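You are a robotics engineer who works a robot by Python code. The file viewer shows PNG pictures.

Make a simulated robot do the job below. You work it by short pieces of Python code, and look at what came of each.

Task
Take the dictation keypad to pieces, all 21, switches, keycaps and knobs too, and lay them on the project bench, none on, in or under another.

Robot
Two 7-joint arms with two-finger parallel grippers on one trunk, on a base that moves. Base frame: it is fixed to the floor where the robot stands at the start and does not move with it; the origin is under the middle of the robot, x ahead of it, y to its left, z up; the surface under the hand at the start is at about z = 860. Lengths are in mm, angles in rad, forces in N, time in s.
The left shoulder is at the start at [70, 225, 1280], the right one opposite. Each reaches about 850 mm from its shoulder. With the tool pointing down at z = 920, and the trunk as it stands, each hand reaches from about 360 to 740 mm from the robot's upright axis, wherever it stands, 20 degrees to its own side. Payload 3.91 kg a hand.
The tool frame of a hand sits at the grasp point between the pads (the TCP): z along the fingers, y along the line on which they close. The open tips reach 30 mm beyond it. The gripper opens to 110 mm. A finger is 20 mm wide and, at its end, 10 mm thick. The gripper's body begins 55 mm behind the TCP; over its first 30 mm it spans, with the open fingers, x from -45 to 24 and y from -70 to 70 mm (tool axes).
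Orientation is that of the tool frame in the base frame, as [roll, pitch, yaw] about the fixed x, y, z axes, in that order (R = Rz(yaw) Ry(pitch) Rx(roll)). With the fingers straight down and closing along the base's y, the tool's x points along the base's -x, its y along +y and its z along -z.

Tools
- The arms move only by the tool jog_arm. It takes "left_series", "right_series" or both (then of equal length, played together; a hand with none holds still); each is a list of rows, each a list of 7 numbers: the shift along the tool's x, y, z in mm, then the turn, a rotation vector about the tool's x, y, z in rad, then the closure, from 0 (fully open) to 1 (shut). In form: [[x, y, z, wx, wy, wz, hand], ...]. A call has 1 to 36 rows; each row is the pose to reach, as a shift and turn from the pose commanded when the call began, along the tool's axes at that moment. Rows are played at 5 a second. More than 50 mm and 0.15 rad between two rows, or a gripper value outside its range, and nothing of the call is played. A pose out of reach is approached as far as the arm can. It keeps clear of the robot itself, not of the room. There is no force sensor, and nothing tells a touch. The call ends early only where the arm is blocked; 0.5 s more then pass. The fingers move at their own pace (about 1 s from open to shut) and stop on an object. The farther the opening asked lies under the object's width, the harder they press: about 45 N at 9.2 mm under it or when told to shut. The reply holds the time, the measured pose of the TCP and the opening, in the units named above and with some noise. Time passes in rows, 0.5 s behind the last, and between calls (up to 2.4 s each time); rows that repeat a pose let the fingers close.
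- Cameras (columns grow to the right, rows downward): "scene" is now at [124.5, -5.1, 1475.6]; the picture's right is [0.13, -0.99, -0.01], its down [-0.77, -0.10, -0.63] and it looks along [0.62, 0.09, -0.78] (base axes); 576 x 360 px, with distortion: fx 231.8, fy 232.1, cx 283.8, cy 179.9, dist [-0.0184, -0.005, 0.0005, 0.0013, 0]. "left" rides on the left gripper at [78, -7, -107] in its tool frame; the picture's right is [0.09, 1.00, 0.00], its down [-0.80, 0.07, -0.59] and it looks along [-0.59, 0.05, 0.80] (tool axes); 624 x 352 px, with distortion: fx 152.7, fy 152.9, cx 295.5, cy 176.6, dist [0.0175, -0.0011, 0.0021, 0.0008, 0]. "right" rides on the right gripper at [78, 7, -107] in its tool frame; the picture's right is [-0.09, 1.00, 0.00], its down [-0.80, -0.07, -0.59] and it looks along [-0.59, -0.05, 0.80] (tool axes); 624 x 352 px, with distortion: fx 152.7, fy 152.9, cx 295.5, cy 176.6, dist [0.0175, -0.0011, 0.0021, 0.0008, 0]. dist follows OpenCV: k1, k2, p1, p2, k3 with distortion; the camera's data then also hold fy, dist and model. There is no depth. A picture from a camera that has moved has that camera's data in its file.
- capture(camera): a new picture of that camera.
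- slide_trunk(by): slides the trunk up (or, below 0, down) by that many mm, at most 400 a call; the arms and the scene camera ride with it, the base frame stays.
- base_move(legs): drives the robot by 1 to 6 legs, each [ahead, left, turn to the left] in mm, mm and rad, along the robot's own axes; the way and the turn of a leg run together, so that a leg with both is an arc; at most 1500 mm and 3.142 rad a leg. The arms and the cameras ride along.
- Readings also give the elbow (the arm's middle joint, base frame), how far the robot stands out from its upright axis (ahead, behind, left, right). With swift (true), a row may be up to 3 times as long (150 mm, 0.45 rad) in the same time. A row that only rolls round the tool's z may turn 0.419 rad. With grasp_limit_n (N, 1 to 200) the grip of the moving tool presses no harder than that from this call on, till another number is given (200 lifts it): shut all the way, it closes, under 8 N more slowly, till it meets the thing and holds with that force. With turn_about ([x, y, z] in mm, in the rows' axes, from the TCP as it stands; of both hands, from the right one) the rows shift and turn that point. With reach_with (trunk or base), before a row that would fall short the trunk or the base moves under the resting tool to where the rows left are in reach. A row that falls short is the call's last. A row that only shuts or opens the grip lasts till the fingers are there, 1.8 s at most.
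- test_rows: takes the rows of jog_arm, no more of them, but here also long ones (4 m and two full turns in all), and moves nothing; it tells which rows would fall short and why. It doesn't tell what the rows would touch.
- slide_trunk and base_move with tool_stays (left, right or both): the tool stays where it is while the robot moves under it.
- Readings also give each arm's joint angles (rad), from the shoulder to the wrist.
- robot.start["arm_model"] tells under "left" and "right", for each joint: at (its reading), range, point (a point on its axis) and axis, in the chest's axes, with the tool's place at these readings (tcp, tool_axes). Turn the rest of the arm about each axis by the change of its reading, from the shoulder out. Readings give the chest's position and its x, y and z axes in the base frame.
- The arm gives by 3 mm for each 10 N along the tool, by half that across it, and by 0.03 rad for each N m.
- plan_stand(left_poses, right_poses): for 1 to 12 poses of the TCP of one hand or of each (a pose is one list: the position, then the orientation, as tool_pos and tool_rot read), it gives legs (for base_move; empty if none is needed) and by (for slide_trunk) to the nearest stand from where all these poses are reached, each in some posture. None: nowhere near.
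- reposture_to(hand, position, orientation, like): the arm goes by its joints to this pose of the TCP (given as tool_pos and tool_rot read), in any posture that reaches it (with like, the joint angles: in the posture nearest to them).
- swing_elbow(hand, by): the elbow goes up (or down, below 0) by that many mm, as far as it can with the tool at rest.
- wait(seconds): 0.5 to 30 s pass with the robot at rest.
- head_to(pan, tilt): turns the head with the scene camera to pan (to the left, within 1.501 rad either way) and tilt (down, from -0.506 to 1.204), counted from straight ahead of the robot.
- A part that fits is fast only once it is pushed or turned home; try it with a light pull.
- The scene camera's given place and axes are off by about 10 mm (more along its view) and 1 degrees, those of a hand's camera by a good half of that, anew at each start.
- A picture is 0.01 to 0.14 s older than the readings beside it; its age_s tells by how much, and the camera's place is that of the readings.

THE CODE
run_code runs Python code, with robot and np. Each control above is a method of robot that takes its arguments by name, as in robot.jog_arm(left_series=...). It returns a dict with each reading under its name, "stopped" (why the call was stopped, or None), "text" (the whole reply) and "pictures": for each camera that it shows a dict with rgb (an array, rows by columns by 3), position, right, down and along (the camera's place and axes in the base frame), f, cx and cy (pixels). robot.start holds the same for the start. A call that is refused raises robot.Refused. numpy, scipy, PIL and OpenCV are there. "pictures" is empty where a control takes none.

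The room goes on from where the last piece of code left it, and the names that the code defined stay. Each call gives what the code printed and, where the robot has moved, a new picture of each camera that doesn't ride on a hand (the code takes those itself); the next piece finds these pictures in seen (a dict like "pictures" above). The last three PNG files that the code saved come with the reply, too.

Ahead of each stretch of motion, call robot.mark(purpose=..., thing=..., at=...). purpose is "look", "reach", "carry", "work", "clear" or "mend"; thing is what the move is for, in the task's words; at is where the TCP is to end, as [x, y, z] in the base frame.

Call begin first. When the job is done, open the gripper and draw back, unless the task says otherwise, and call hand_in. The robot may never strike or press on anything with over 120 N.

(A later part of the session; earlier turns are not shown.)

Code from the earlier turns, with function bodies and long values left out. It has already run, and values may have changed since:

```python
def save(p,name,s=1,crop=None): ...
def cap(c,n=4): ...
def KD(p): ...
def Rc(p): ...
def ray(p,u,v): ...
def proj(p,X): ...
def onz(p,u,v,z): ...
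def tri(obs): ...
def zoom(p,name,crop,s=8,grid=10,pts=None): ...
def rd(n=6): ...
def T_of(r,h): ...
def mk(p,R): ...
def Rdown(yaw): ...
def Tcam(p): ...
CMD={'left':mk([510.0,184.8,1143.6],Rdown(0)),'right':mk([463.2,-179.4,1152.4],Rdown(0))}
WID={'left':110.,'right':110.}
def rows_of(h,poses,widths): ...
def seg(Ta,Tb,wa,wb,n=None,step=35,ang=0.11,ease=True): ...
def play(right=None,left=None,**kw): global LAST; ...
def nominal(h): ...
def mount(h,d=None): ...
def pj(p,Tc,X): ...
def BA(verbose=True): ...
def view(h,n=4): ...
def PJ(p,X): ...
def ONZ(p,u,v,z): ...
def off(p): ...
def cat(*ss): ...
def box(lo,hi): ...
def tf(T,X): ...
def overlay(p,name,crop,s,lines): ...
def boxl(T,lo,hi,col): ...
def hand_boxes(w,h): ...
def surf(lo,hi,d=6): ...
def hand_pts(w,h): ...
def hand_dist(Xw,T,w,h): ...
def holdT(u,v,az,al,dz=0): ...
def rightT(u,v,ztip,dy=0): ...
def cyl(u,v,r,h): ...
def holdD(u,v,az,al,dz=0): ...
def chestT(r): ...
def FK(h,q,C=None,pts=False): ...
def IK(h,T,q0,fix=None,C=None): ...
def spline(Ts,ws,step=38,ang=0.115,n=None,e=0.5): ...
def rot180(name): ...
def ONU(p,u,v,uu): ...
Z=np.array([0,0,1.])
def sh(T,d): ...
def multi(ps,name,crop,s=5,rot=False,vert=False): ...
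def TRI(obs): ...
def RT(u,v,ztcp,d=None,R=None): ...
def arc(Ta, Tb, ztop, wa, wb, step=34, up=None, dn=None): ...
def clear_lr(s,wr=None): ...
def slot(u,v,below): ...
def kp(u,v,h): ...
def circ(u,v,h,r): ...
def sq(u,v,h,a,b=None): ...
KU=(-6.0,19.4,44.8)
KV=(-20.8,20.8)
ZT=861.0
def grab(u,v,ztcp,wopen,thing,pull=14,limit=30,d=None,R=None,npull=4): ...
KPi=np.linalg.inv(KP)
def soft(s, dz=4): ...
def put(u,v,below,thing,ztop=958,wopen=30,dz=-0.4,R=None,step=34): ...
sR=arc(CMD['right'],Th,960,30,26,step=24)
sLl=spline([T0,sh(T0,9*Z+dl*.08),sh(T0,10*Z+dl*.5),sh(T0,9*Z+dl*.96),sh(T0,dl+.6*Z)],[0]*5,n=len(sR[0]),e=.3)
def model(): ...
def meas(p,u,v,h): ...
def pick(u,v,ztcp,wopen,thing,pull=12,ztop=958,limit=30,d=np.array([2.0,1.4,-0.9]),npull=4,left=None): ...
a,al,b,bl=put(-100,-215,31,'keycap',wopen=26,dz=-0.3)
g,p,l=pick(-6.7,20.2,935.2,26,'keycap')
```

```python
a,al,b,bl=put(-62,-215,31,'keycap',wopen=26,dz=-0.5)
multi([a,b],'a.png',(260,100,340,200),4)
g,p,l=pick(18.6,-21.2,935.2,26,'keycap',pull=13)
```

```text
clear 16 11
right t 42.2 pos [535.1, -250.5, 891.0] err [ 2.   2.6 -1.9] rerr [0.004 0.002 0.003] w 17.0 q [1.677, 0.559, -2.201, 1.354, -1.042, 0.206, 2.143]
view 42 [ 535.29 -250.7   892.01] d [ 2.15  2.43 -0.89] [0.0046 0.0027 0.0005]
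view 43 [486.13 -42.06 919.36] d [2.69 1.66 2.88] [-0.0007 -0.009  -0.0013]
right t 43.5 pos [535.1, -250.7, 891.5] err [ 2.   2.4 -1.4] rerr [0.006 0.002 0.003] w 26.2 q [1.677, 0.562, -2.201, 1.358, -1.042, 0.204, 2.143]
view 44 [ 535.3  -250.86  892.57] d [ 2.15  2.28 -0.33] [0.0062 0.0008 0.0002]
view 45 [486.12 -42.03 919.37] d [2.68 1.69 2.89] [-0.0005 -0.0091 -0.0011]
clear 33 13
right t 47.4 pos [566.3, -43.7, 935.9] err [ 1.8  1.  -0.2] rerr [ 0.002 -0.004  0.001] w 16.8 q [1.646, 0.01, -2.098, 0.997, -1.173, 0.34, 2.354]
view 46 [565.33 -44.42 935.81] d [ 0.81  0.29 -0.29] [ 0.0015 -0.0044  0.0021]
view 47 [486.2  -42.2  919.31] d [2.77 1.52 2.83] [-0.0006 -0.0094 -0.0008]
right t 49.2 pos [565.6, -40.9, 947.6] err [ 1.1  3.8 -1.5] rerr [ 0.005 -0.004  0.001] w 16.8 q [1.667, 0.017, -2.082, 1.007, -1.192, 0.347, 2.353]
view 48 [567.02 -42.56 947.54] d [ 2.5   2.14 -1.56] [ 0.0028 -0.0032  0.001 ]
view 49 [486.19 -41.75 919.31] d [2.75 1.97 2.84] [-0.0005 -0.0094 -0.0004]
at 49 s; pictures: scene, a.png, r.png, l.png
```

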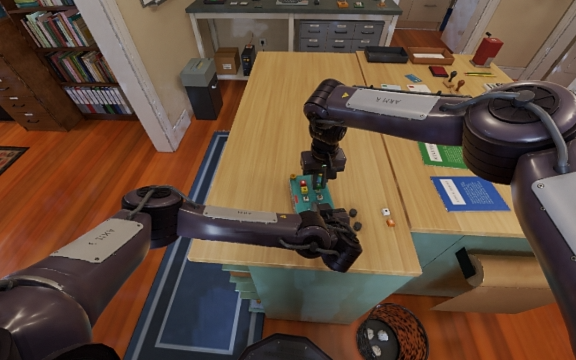

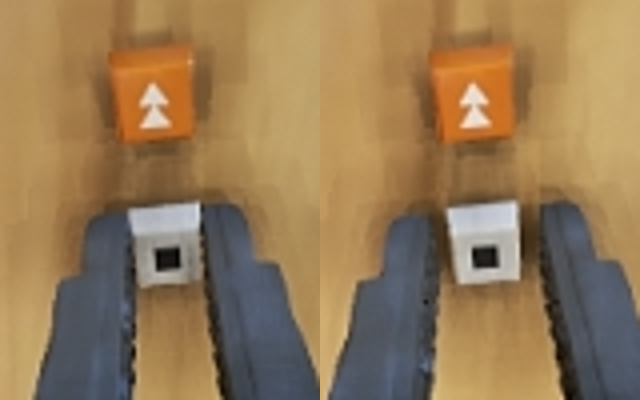

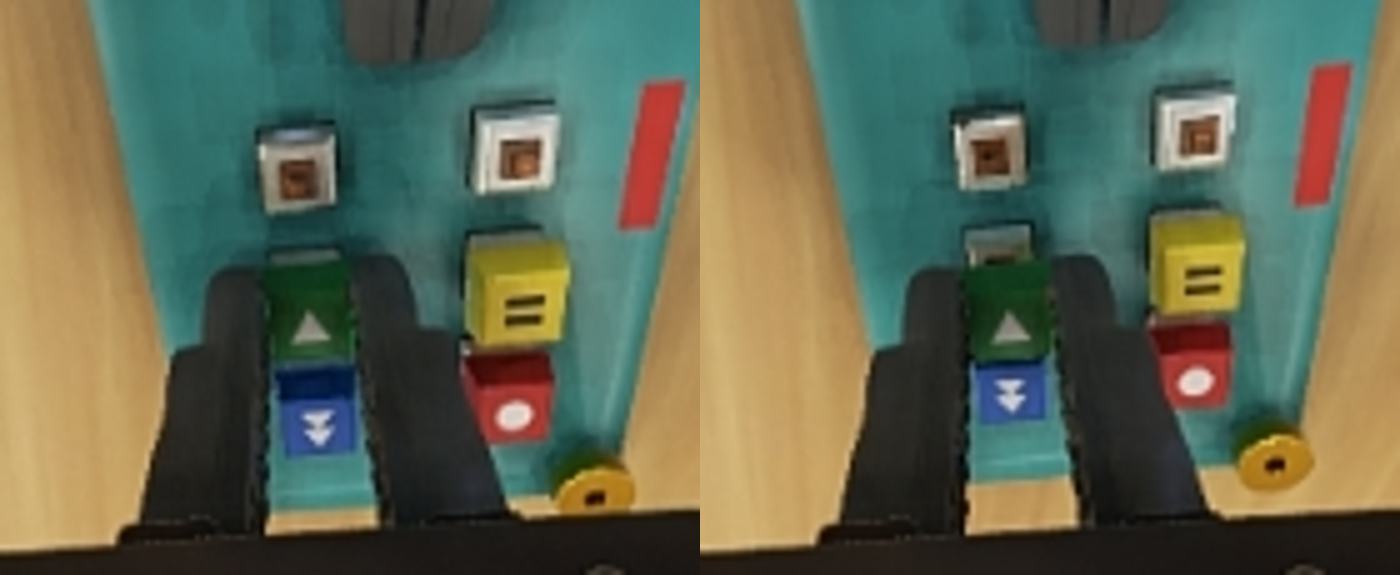

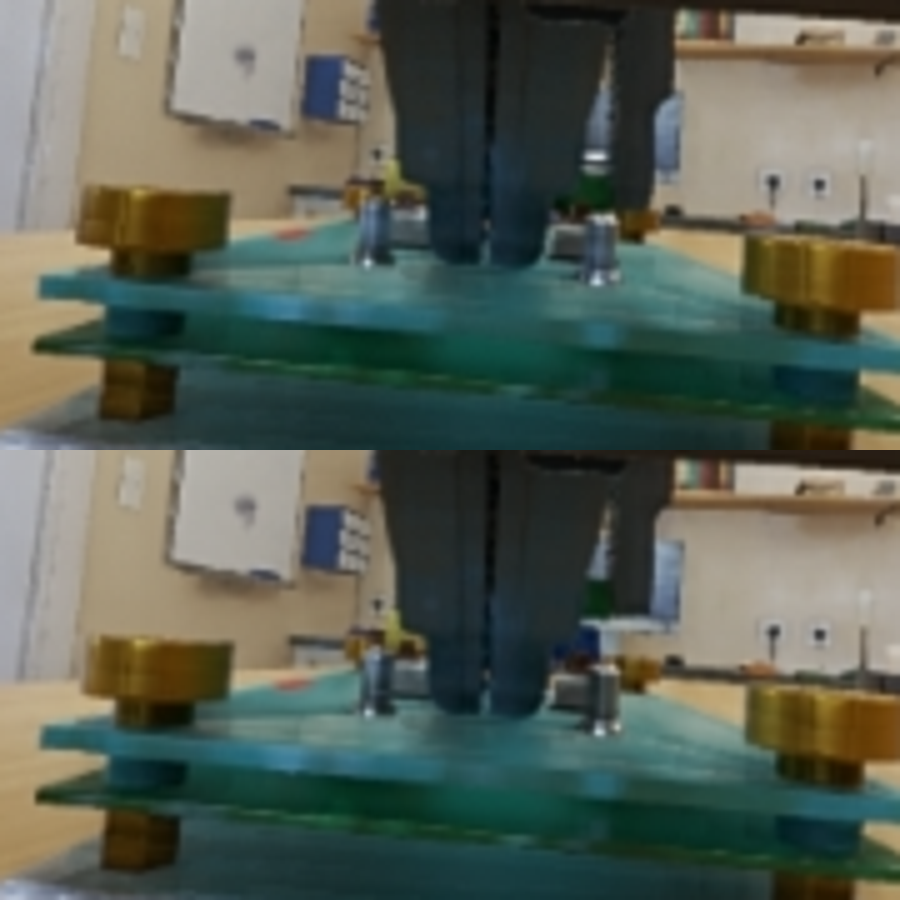

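```python
for nm,T in [('red',RT(44,21,925)),('FL',RT(80,46,927)),('slot',RT(90,-215,891)),('slot2',RT(90,-165,891)),('slot3',RT(90,-115,891))]:
    print(nm,robot.test_rows(right_series=rows_of('right',[T],[26]))['text'])
a,al,b,bl=put(-24,-215,31,'keycap',wopen=26,dz=-0.5)
multi([a,b],'a.png',(260,100,340,200),4)
g,p,l=pick(18.6,20.2,935.2,26,'keycap',pull=13)
```

```text
red every row is in reach
FL right hand would fall short: row 1 (row 1: the arm would meet the robot's body; short by 29.0 mm and 0.0 rad; no clear posture reaches the last pose from here; it does with the base 100.0 mm ahead and 0.0 to the left; it does with the tool turned by [0.227, -0.14, 0.0] rad about the base axes; with reach_with the robot looks for a place from which the rows are in reach)
slot right hand would fall short: row 1 (row 1: joint 3 at its end (1 is at the shoulder); short by 33.0 mm and 0.0 rad; another posture of the arm reaches the last pose; with reach_with the robot looks for a place from which the rows are in reach)
slot2 right hand would fall short: row 1 (row 1: joint 3 at its end (1 is at the shoulder); short by 18.0 mm and 0.0 rad; another posture of the arm reaches the last pose; with reach_with the robot looks for a place from which the rows are in reach)
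slot3 right hand would fall short: row 1 (row 1: joint 3 at its end (1 is at the shoulder); short by 10.0 mm and 0.0 rad; another posture of the arm reaches the last pose; with reach_with the robot looks for a place from which the rows are in reach)
clear 37 9
right t 51.3 pos [571.4, -241.0, 891.4] err [ 1.4  2.8 -1.5] rerr [ 0.002 -0.004  0.001] w 16.8 q [1.611, 0.452, -2.152, 1.14, -1.077, 0.253, 2.065]
view 50 [ 571.67 -241.86  891.85] d [ 1.68  1.98 -1.05] [ 0.0022 -0.0047  0.0019]
view 51 [486.13 -41.51 918.53] d [2.69 2.21 2.05] [ 0.0006 -0.01   -0.0016]
right t 52.1 pos [571.5, -240.4, 891.2] err [ 1.5  3.4 -1.7] rerr [ 0.005 -0.006  0.001] w 25.7 q [1.609, 0.456, -2.152, 1.145, -1.073, 0.25, 2.065]
view 52 [ 573.66 -243.52  891.75] d [ 3.67  0.32 -1.15] [ 0.0019 -0.0074  0.0016]
view 53 [486.88 -41.62 919.82] d [3.44 2.1  3.34] [-0.0008 -0.0096 -0.0002]
clear 31 14
right t 56.1 pos [555.6, -2.4, 935.8] err [ 1.2  2.2 -0.3] rerr [ 0.008 -0.006  0.002] w 17.0 q [1.6, -0.073, -2.021, 0.918, -1.227, 0.295, 2.358]
view 54 [556.94  -3.44 935.75] d [ 2.55  1.13 -0.35] [ 0.0094 -0.0061 -0.    ]
view 55 [486.79 -41.46 919.82] d [3.35 2.26 3.34] [-0.0008 -0.0096 -0.0005]
right t 57.2 pos [555.6, -1.5, 948.4] err [ 1.2  3.1 -0.7] rerr [ 0.006 -0.005  0.002] w 17.0 q [1.625, -0.063, -2.005, 0.937, -1.25, 0.298, 2.36]
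view 56 [556.68  -3.93 947.69] d [ 2.28  0.63 -1.41] [ 0.006  -0.0047  0.0008]
view 57 [486.69 -41.58 919.81] d [3.26 2.14 3.33] [-0.0009 -0.0095 -0.0007]
at 57 s; pictures: scene, a.png, r.png, l.png
```

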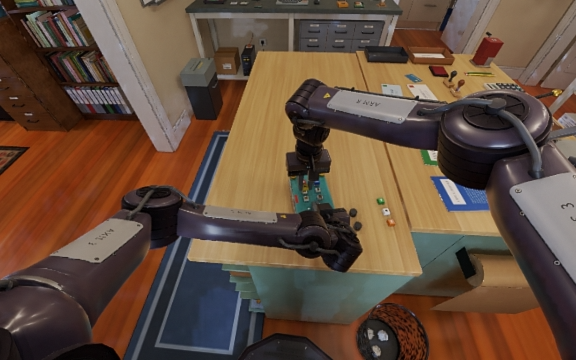

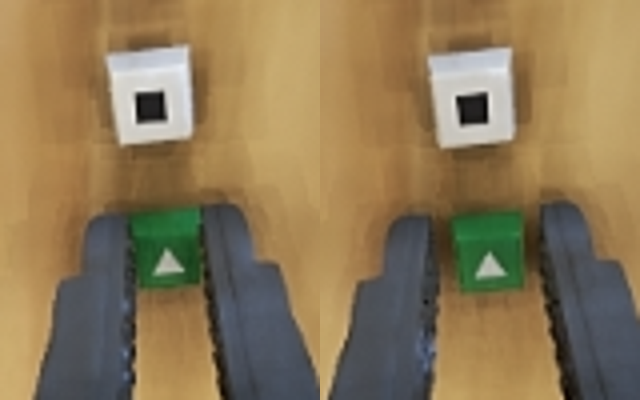

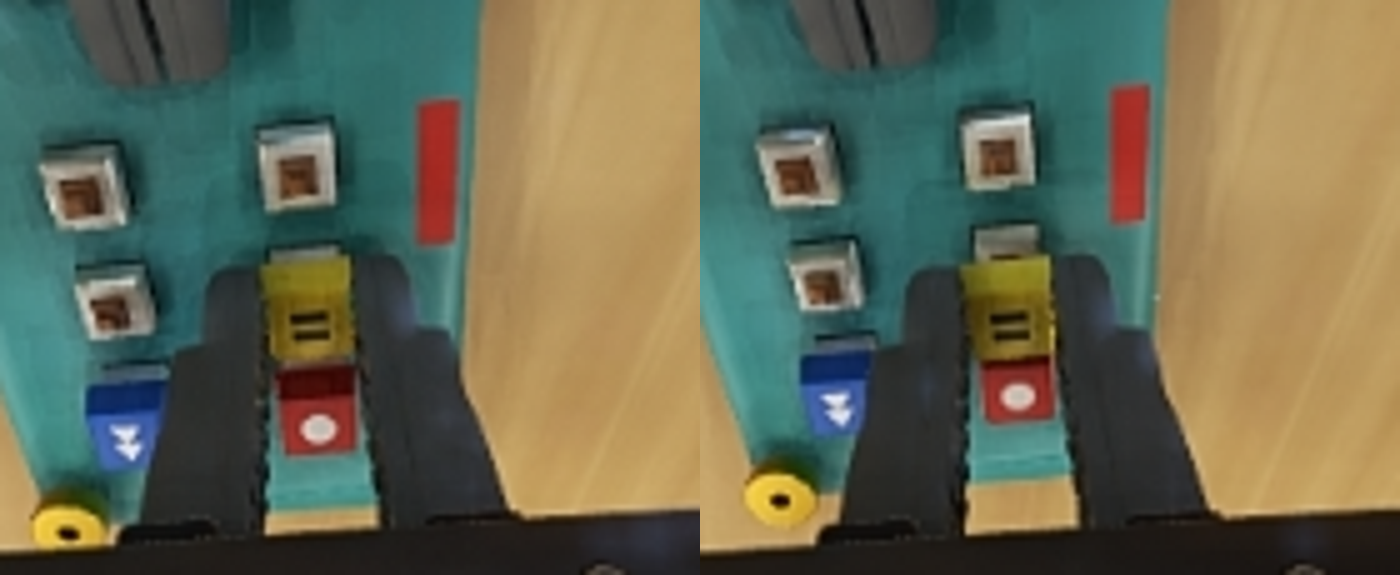

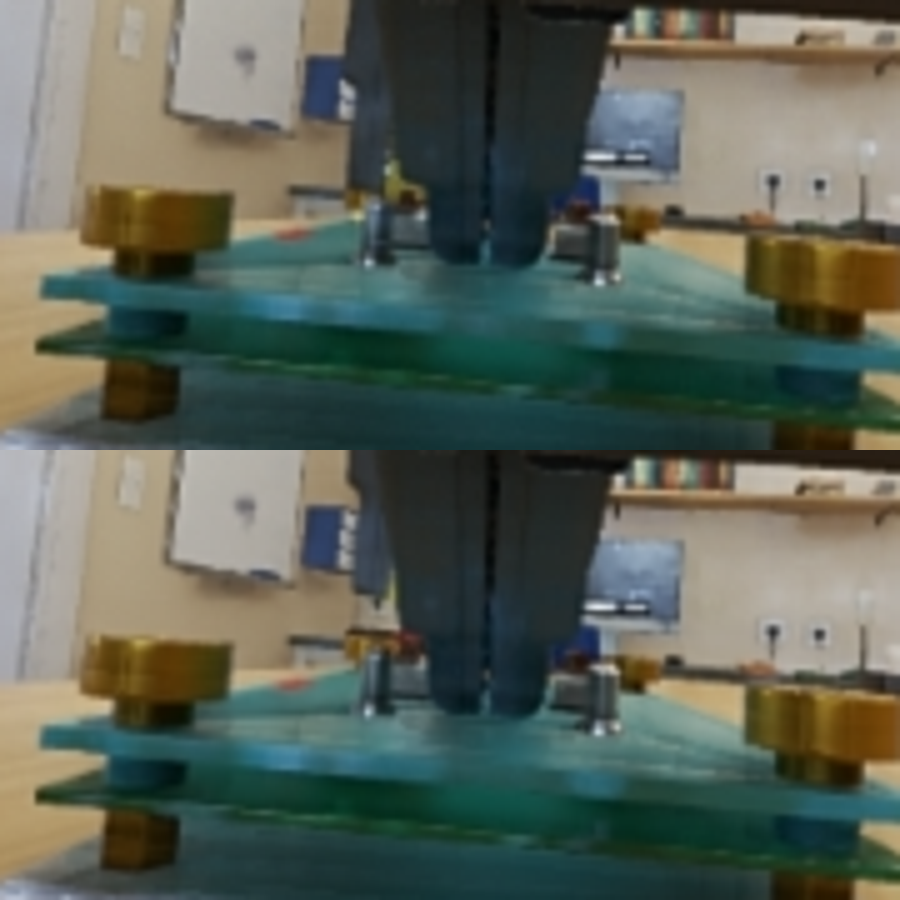

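```python
a,al,b,bl=put(12,-215,31,'keycap',wopen=26,dz=-0.5)
multi([a,b],'a.png',(260,100,340,200),4)
g,p,l=pick(43.9,-21.2,935.2,26,'keycap',pull=14)
for nm,T in [('slot',RT(47,-215,891)),('slot2',RT(50,-165,891))]:
    print(nm,robot.test_rows(right_series=rows_of('right',[T],[0]))['text'])
```

```text
clear 39 11
right t 59.6 pos [604.2, -232.9, 890.8] err [-0.7  2.1 -2.1] rerr [-0.001 -0.002  0.002] w 17.0 q [1.559, 0.311, -2.155, 0.88, -1.107, 0.347, 1.976]
view 58 [ 607.39 -232.8   891.8 ] d [ 2.48  2.24 -1.1 ] [ 0.0018 -0.0029  0.0006]
view 59 [486.69 -41.46 919.86] d [3.25 2.25 3.39] [-0.0003 -0.0098 -0.0005]
right t 60.3 pos [606.6, -231.2, 891.6] err [ 1.7  3.8 -1.3] rerr [ 0.002 -0.005  0.001] w 25.9 q [1.559, 0.314, -2.154, 0.883, -1.103, 0.344, 1.977]
view 60 [ 607.44 -231.99  891.21] d [ 2.54  3.05 -1.69] [ 0.0028 -0.0054  0.002 ]
view 61 [486.78 -41.55 919.82] d [3.35 2.17 3.34] [-0.0005 -0.0095 -0.0004]
clear 51 12
right t 63.9 pos [591.5, -36.5, 934.9] err [ 2.4  2.  -1.2] rerr [ 0.003 -0.004  0.002] w 16.8 q [1.581, -0.096, -2.084, 0.731, -1.23, 0.382, 2.21]
view 62 [591.73 -37.35 935.03] d [ 2.68  1.17 -1.07] [ 0.0023 -0.0033  0.0007]
view 63 [486.7  -41.69 919.82] d [3.26 2.03 3.34] [-0.0006 -0.0095 -0.0008]
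right t 64.9 pos [591.5, -36.1, 948.5] err [ 2.4  2.4 -1.6] rerr [ 0.002 -0.004  0.004] w 16.8 q [1.607, -0.086, -2.068, 0.752, -1.253, 0.382, 2.21]
view 64 [591.21 -38.11 948.99] d [ 2.15  0.42 -1.11] [ 0.0044 -0.0049  0.0009]
view 65 [486.7  -41.59 919.82] d [3.26 2.13 3.34] [-0.0006 -0.0095 -0.0008]
slot every row is in reach
slot2 every row is in reach
at 65 s; pictures: scene, a.png, r.png, l.png
```

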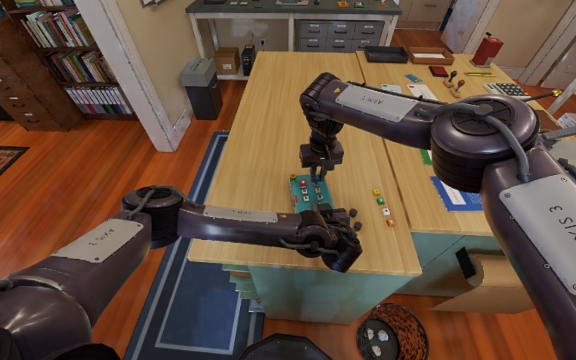

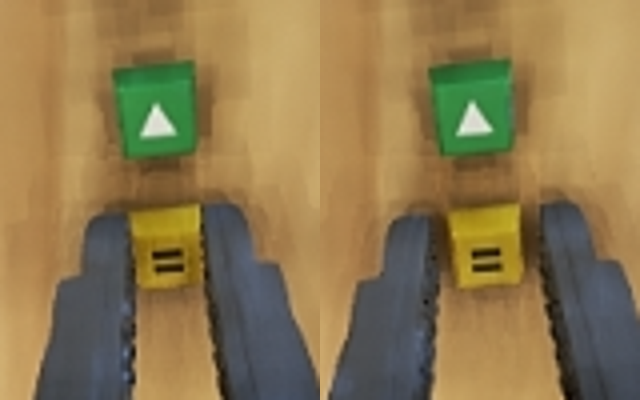

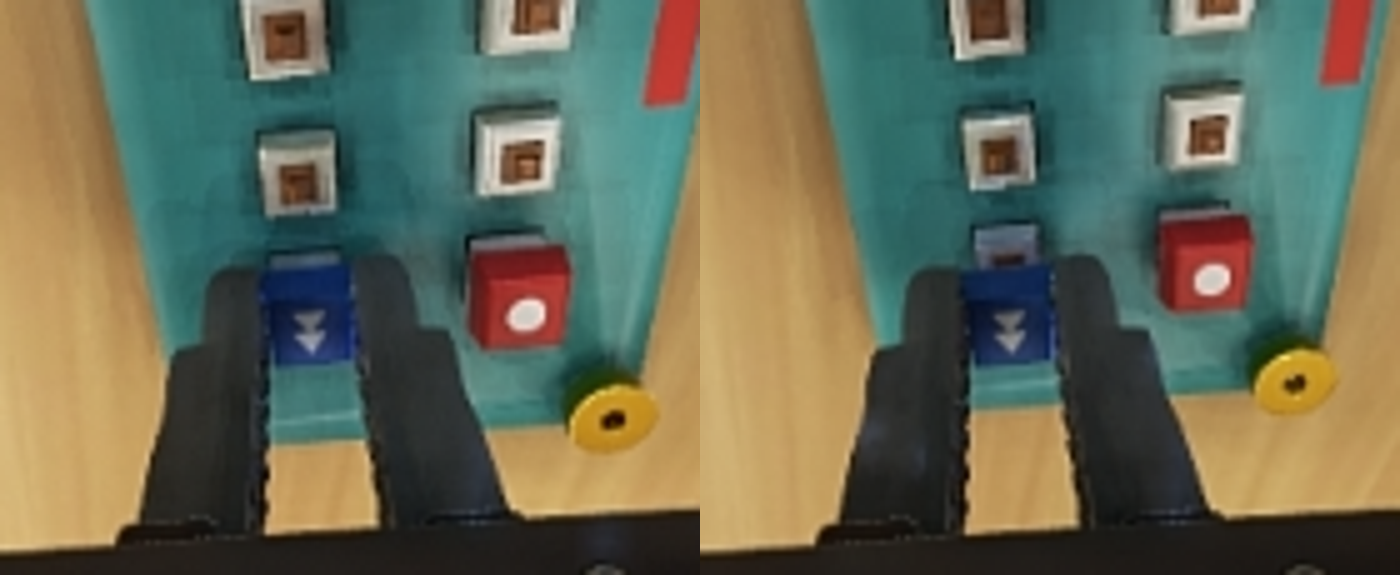

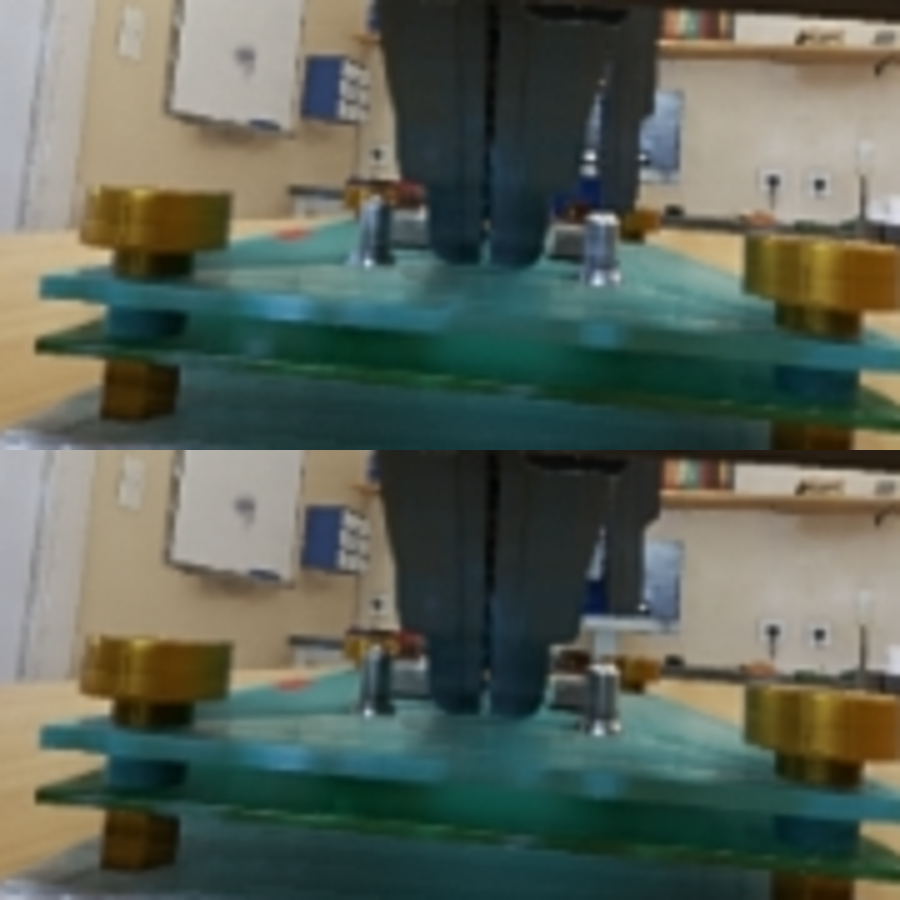

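```python
_play=play
def play(right=None,left=None,check=True,**kw):
    if check:
        a={h+'_series':rows_of(h,*x) for h,x in (('right',right),('left',left)) if x is not None}
        t=robot.test_rows(**a)['text']
        if 'every row is in reach' not in t: raise Exception(t)
    return _play(right=right,left=left,**kw)
a,al,b,bl=put(45,-213,31,'keycap',wopen=26,dz=-0.5)
multi([a,b],'a.png',(260,100,340,200),4)
g,p,l=pick(43.7,20.2,935.2,26,'keycap',pull=14)
```

```text
clear 63 9
right t 67.8 pos [638.3, -223.0, 891.9] err [ 1.9  2.  -1. ] rerr [ 0.    -0.005  0.004] w 16.8 q [1.504, 0.126, -2.272, 0.56, -1.098, 0.534, 1.911]
view 66 [ 638.28 -223.22  891.13] d [ 1.87  1.81 -1.77] [ 0.002  -0.002   0.0015]
view 67 [486.79 -41.57 919.82] d [3.35 2.15 3.34] [-0.0004 -0.0095 -0.0005]
right t 68.6 pos [638.5, -223.0, 891.8] err [ 2.1  2.  -1.1] rerr [ 0.002 -0.007  0.003] w 25.9 q [1.504, 0.131, -2.267, 0.569, -1.094, 0.527, 1.913]
view 68 [ 638.08 -224.39  891.48] d [ 1.67  0.65 -1.42] [ 0.0022 -0.0077  0.0028]
view 69 [486.79 -41.56 919.84] d [3.35 2.15 3.36] [-0.0004 -0.0096 -0.0005]
clear 51 13
right t 72.2 pos [580.9, 4.5, 936.1] err [2.2 2.9 0. ] rerr [ 0.006 -0.005  0.003] w 16.8 q [1.548, -0.202, -2.061, 0.637, -1.258, 0.37, 2.222]
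view 70 [581.41   3.58 935.41] d [ 2.67  2.   -0.69] [ 0.0072 -0.006   0.0019]
view 71 [486.6  -41.58 919.81] d [3.16 2.14 3.33] [-0.0011 -0.0096 -0.0007]
right t 73.9 pos [579.7, 4.0, 949.1] err [ 1.   2.4 -1. ] rerr [ 0.006 -0.003  0.003] w 16.8 q [1.574, -0.187, -2.039, 0.668, -1.283, 0.367, 2.227]
view 72 [580.76   3.78 948.76] d [ 2.03  2.21 -1.34] [ 0.0061 -0.003   0.0036]
view 73 [486.6  -41.8  919.88] d [3.17 1.92 3.4 ] [-0.0013 -0.0094 -0.0009]
at 74 s; pictures: scene, a.png, r.png, l.png
```

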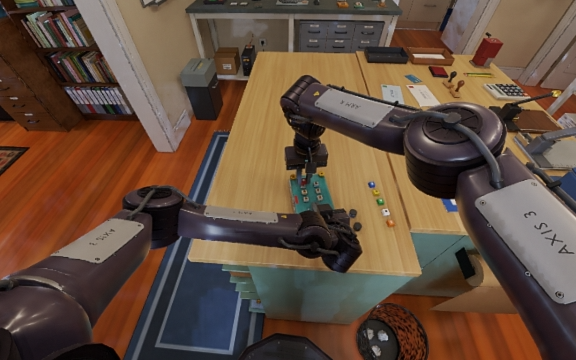

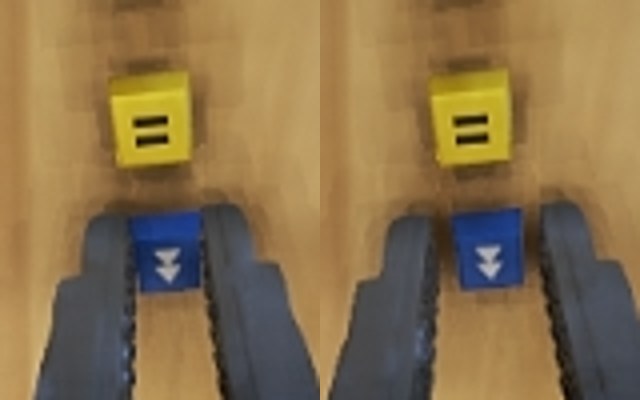

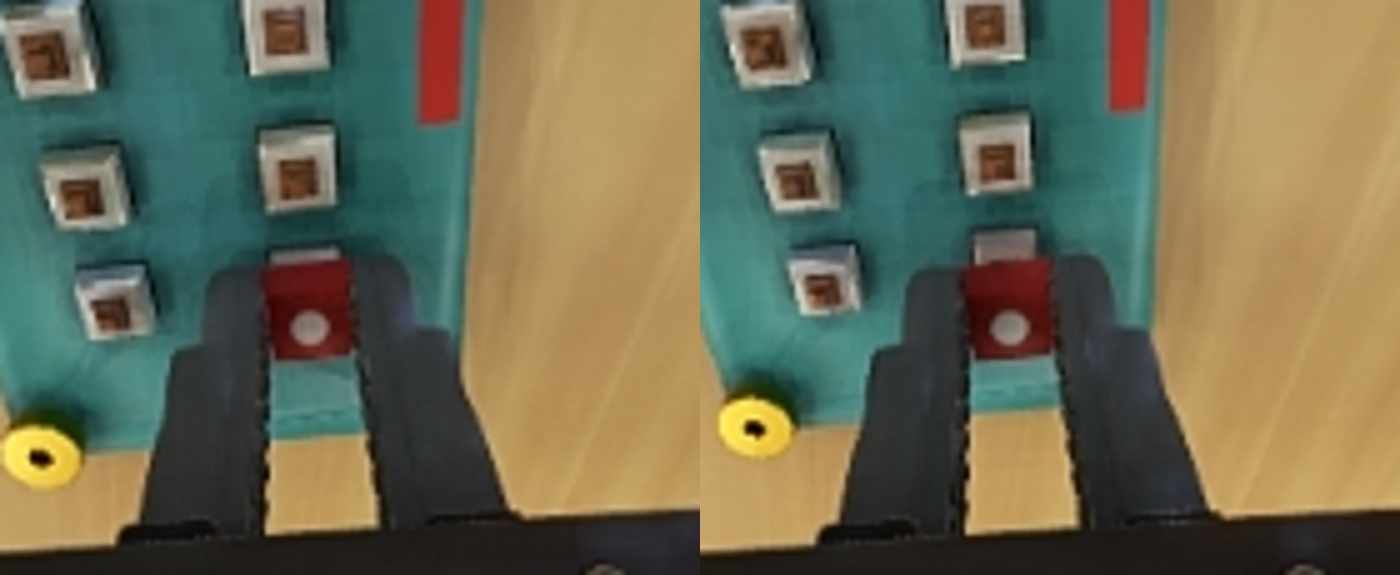

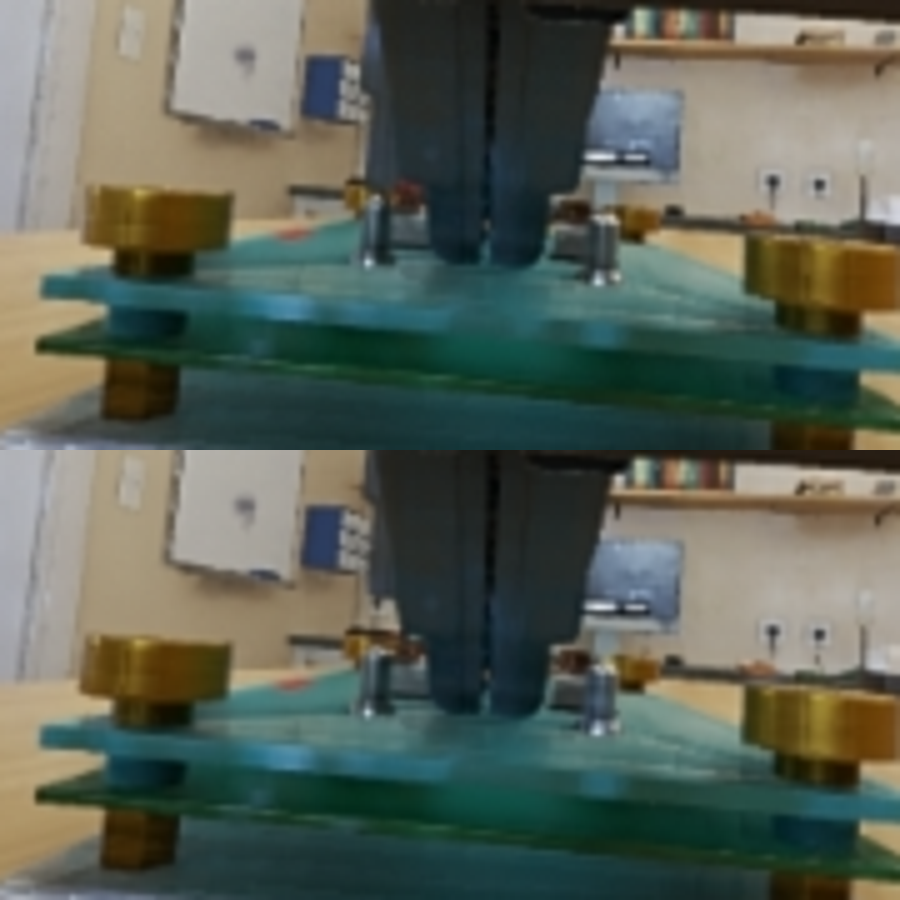

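```python
zoom(l,'l.png',(260,138,325,170),18)
zoom(g,'r.png',(240,95,330,175),12)
print([meas(g,*uv,8.5) for uv in [(263,159.5),(257.2,137.8),(299.3,134),(297.5,106)]])
a,al,b,bl=put(-137,-213,31,'keycap',wopen=23,dz=-0.5)
multi([a,b],'a.png',(260,100,340,210),4)
```

```text
[array([ 40.9, -18.3,   8.5]), array([ 17.4, -18.5,   8.5]), array([17.8, 21.5,  8.5]), array([-6.4, 22.1,  8.5])]
clear 25 12
right t 76.6 pos [461.3, -265.7, 892.3] err [ 1.4  3.8 -0.6] rerr [ 0.001 -0.002  0.004] w 16.8 q [1.625, 0.812, -2.073, 1.672, -1.121, -0.009, 2.171]
view 74 [ 463.32 -267.24  892.31] d [ 3.38  2.29 -0.59] [ 0.0038 -0.0014  0.0012]
view 75 [486.59 -41.48 919.85] d [3.16 2.24 3.37] [-0.0006 -0.0097 -0.0006]
right t 78.0 pos [462.1, -267.8, 892.0] err [ 2.2  1.7 -0.9] rerr [ 0.004 -0.004  0.004] w 22.9 q [1.625, 0.817, -2.073, 1.677, -1.119, -0.012, 2.168]
view 76 [ 462.5  -268.04  890.93] d [ 2.56  1.49 -1.97] [ 0.0049 -0.0041  0.0023]
view 77 [486.78 -41.55 919.83] d [3.35 2.17 3.36] [-0.0005 -0.0096 -0.0004]
at 78 s; pictures: scene, l.png, r.png, a.png
```

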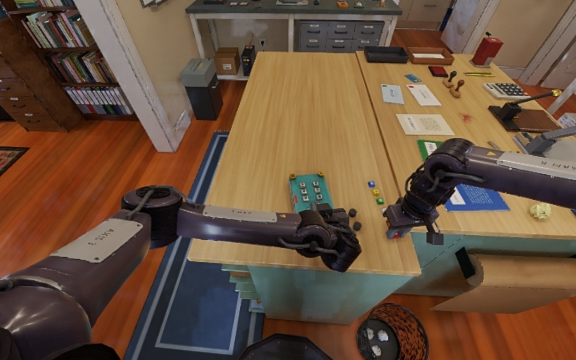

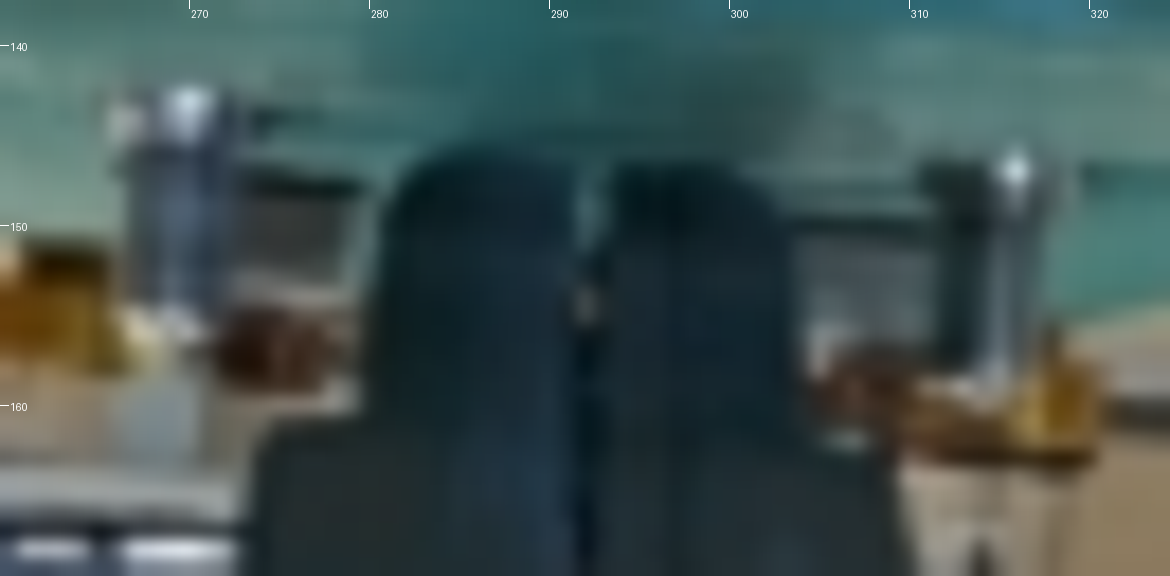

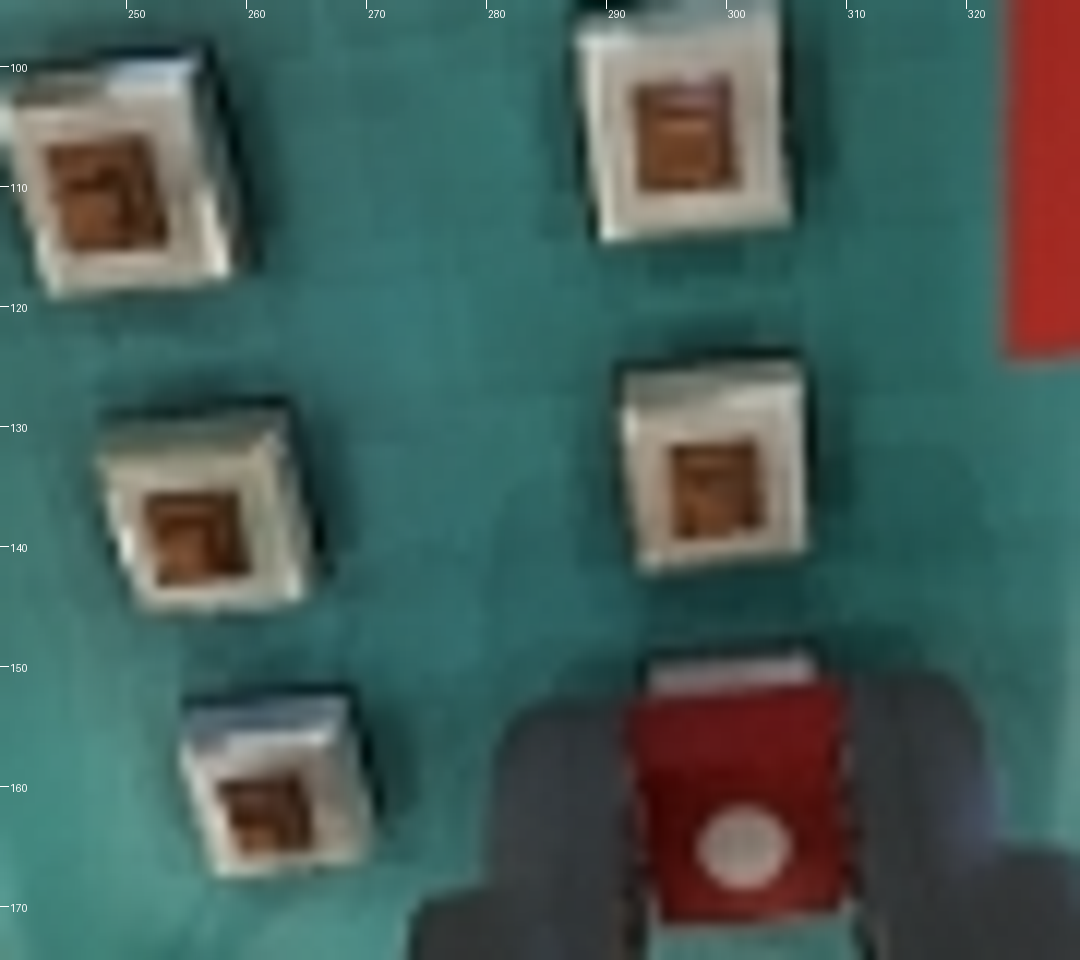

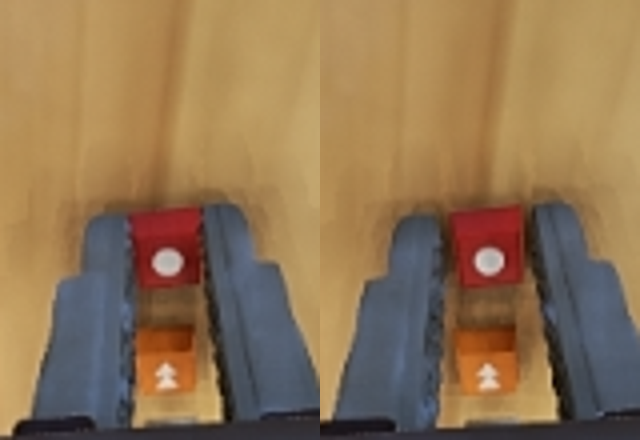

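```python
g,p,l=pick(-6.5,-21.0,926.0,23,'switch',pull=17,limit=40,ztop=952,npull=5)
```

```text
clear 9 13
right t 81.7 pos [541.2, -48.9, 926.7] err [ 1.1  1.8 -0.2] rerr [ 0.007 -0.008  0.002] w 12.8 q [1.597, 0.113, -1.976, 1.133, -1.223, 0.188, 2.37]
view 78 [541.71 -49.71 925.91] d [ 1.58  0.94 -0.99] [ 0.0042 -0.0078  0.0011]
view 79 [486.9  -41.7  919.82] d [3.46 2.02 3.35] [-0.0004 -0.0095 -0.0008]
right t 83.5 pos [541.5, -48.8, 942.8] err [ 1.4  1.9 -1.1] rerr [ 0.007 -0.006  0.002] w 12.8 q [1.621, 0.122, -1.957, 1.15, -1.25, 0.201, 2.372]
view 80 [541.54 -48.76 943.85] d [ 1.4   1.89 -0.05] [ 0.0069 -0.0053  0.0019]
view 81 [486.89 -41.26 919.84] d [3.45 2.46 3.36] [-0.0002 -0.0095 -0.0005]
at 84 s; pictures: scene, r.png, l.png
```

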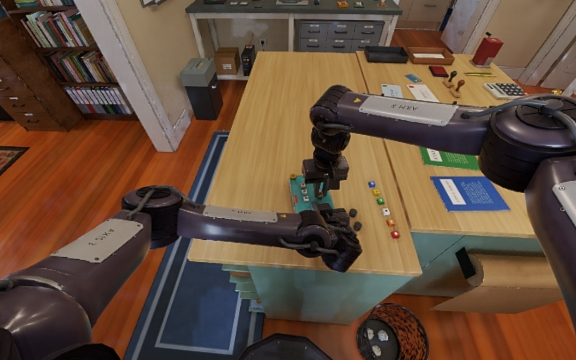

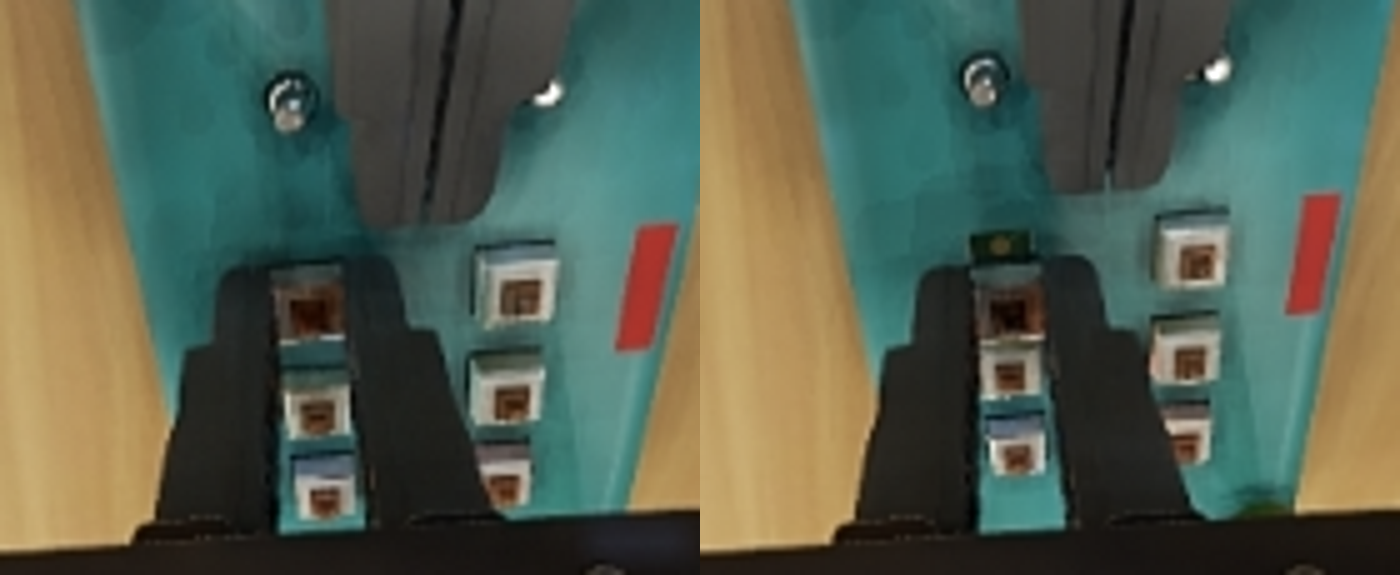

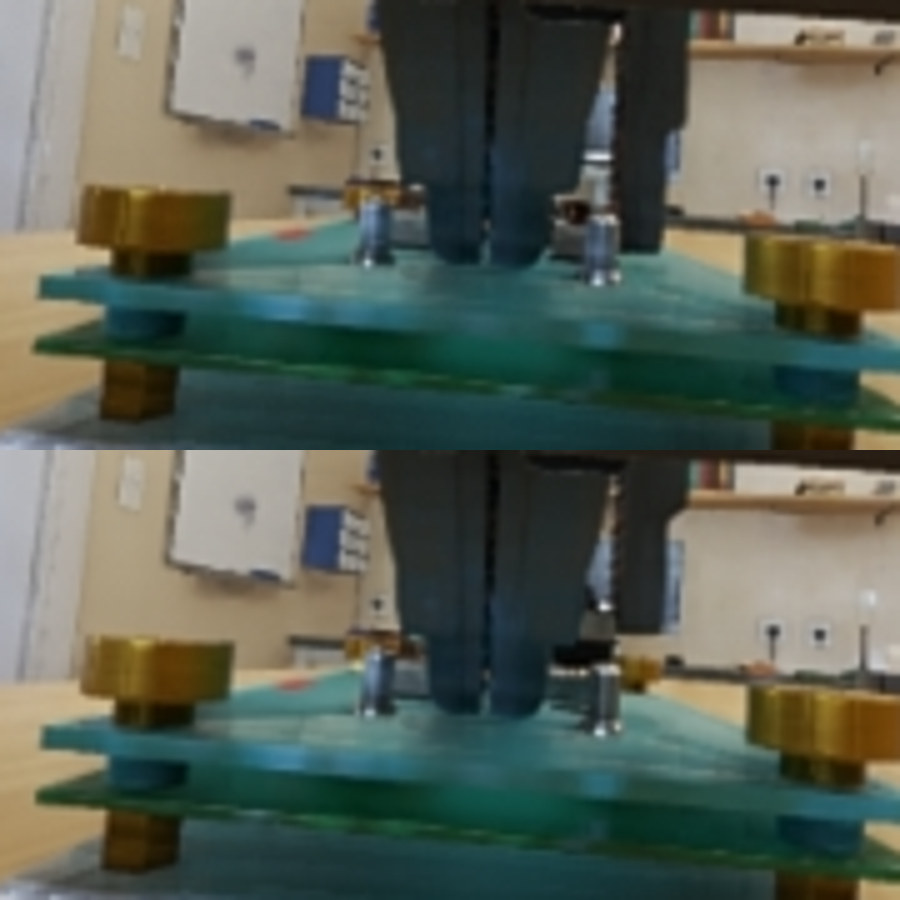

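```python
zoom(l,'l0.png',(255,140,300,175),18);rot180('l0.png')
Tp=RT(-24,-165,ZT+50,np.array([2.6,2.2,-1.2]))
s=arc(CMD['right'],Tp,958,0,0)
robot.mark(purpose='carry',thing='switch',at=sh(Tp,-11*Z)[:3,3].tolist())
print(clear_lr(s))
r=play(right=s)
p=view('right');l=view('left',8)
uv=PJ(l,tf(p['Tt'],[0,0,30]))[0];print(uv)
x,y=int(uv[0]),int(uv[1])
zoom(l,'l.png',(x-30,y-25,x+30,y+20),18,pts=PJ(l,tf(p['Tt'],[[0,0,z] for z in (30,35,40,45,50)]+[[10,yy,30] for yy in (-6.4,6.4)])));rot180('l.png')
zoom(p,'r.png',(270,130,335,185),12)
```

```text
16
right t 85.2 pos [561.6, -192.4, 910.2] err [ 3.8  3.  -2. ] rerr [-0.001 -0.001 -0.   ] w 12.8 q [1.6, 0.415, -2.04, 1.201, -1.168, 0.182, 2.14]
view 82 [ 561.52 -193.33  909.94] d [ 3.75  2.03 -2.26] [-0.0014 -0.0013  0.0009]
view 83 [486.98 -41.25 919.84] d [3.55 2.47 3.36] [-0.0009 -0.0097 -0.0004]
[123.21981783 116.52441177]
at 85 s; pictures: scene, l0.png, l.png, r.png
```

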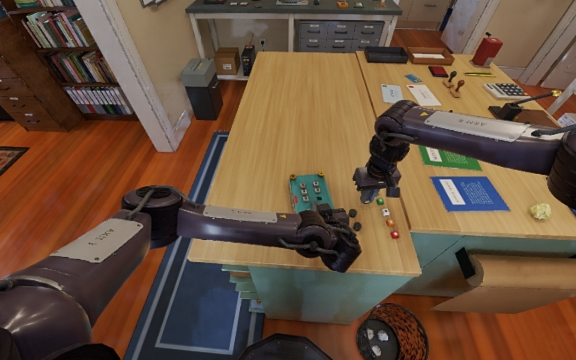

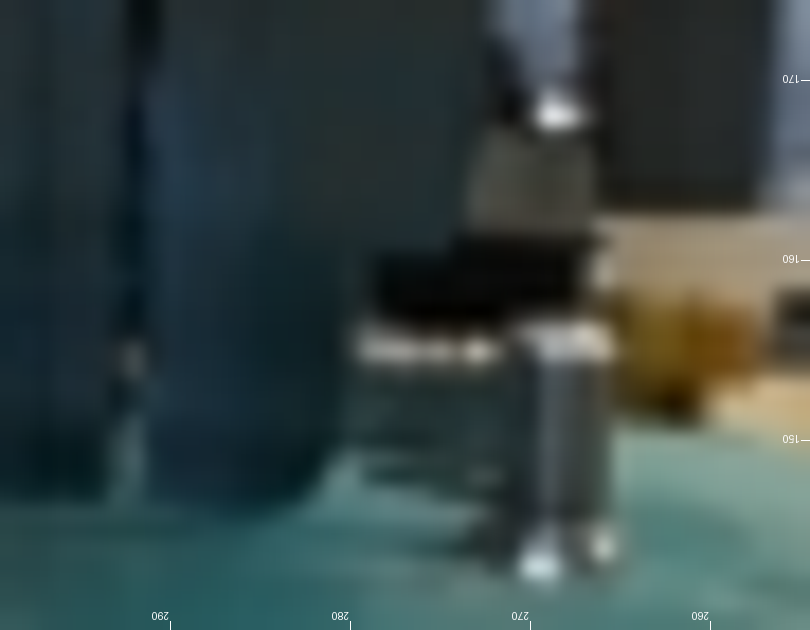

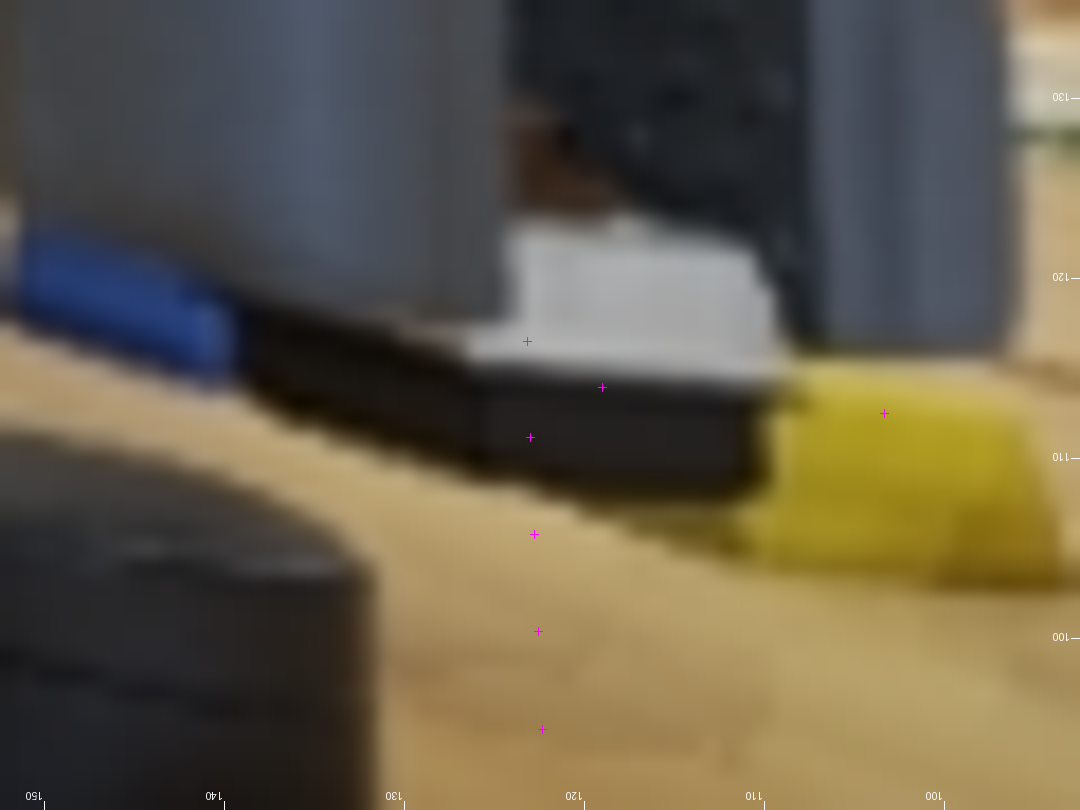

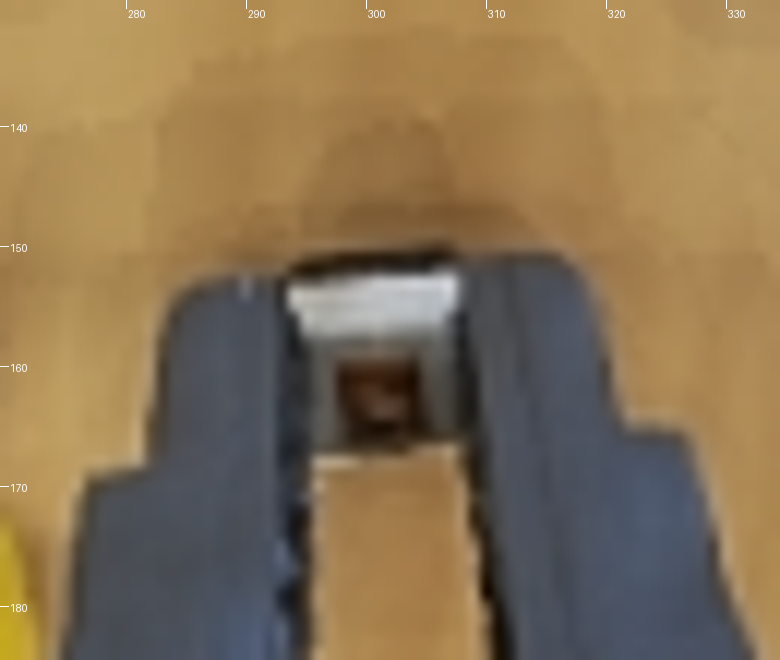

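```python
Tq=sh(CMD['right'],-12.2*Z)
r=play(right=seg(CMD['right'],Tq,0,0,n=3))
a=view('right',2);al=view('left',2)
robot.mark(purpose='clear',thing='switch',at=sh(Tq,40*Z)[:3,3].tolist())
r=play(right=([Tq],[23]))
b=view('right',2);bl=view('left',2)
multi([al,bl],'a.png',(90,85,160,125),8,True,True)
g,p,l=pick(-6.6,20.4,926.0,23,'switch',pull=17,limit=40,ztop=952,npull=5)
```

```text
right t 86.1 pos [559.1, -192.1, 897.9] err [ 1.3  3.3 -2.1] rerr [ 0.001 -0.002 -0.   ] w 12.8 q [1.578, 0.41, -2.044, 1.187, -1.15, 0.173, 2.135]
view 84 [ 559.47 -192.82  899.31] d [ 1.7   2.54 -0.69] [ 0.0007 -0.0019  0.0021]
view 85 [486.78 -41.25 919.83] d [3.35 2.47 3.35] [-0.0008 -0.0096 -0.0004]
right t 87.3 pos [559.3, -191.7, 897.7] err [ 1.5  3.7 -2.3] rerr [ 0.001 -0.004  0.003] w 23.1 q [1.576, 0.414, -2.042, 1.19, -1.147, 0.169, 2.135]
view 86 [ 560.12 -193.7   898.19] d [ 2.35  1.66 -1.81] [ 0.0025 -0.004  -0.0004]
view 87 [486.89 -41.46 919.83] d [3.45 2.26 3.36] [-0.0008 -0.0097 -0.0005]
clear 11 11
right t 90.6 pos [531.0, -8.4, 925.8] err [ 1.1  2.1 -1.1] rerr [-0.    -0.005  0.003] w 13.1 q [1.564, 0.009, -1.946, 1.059, -1.251, 0.175, 2.402]
view 88 [531.62  -9.03 926.65] d [ 1.71  1.51 -0.25] [ 0.0012 -0.0023  0.0011]
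view 89 [486.8  -41.59 919.88] d [3.37 2.13 3.4 ] [-0.0014 -0.0094 -0.0008]
right t 92.1 pos [532.1, -8.4, 943.5] err [ 2.2  2.1 -0.4] rerr [-0.    -0.005  0.003] w 13.1 q [1.616, 0.016, -1.955, 1.098, -1.262, 0.209, 2.428]
view 90 [531.49  -9.8  944.09] d [1.57 0.73 0.19] [-0.001  -0.0058  0.0021]
view 91 [486.88 -41.43 919.82] d [3.44 2.29 3.35] [-0.0012 -0.0097 -0.0003]
at 92 s; pictures: scene, a.png, r.png, l.png
```

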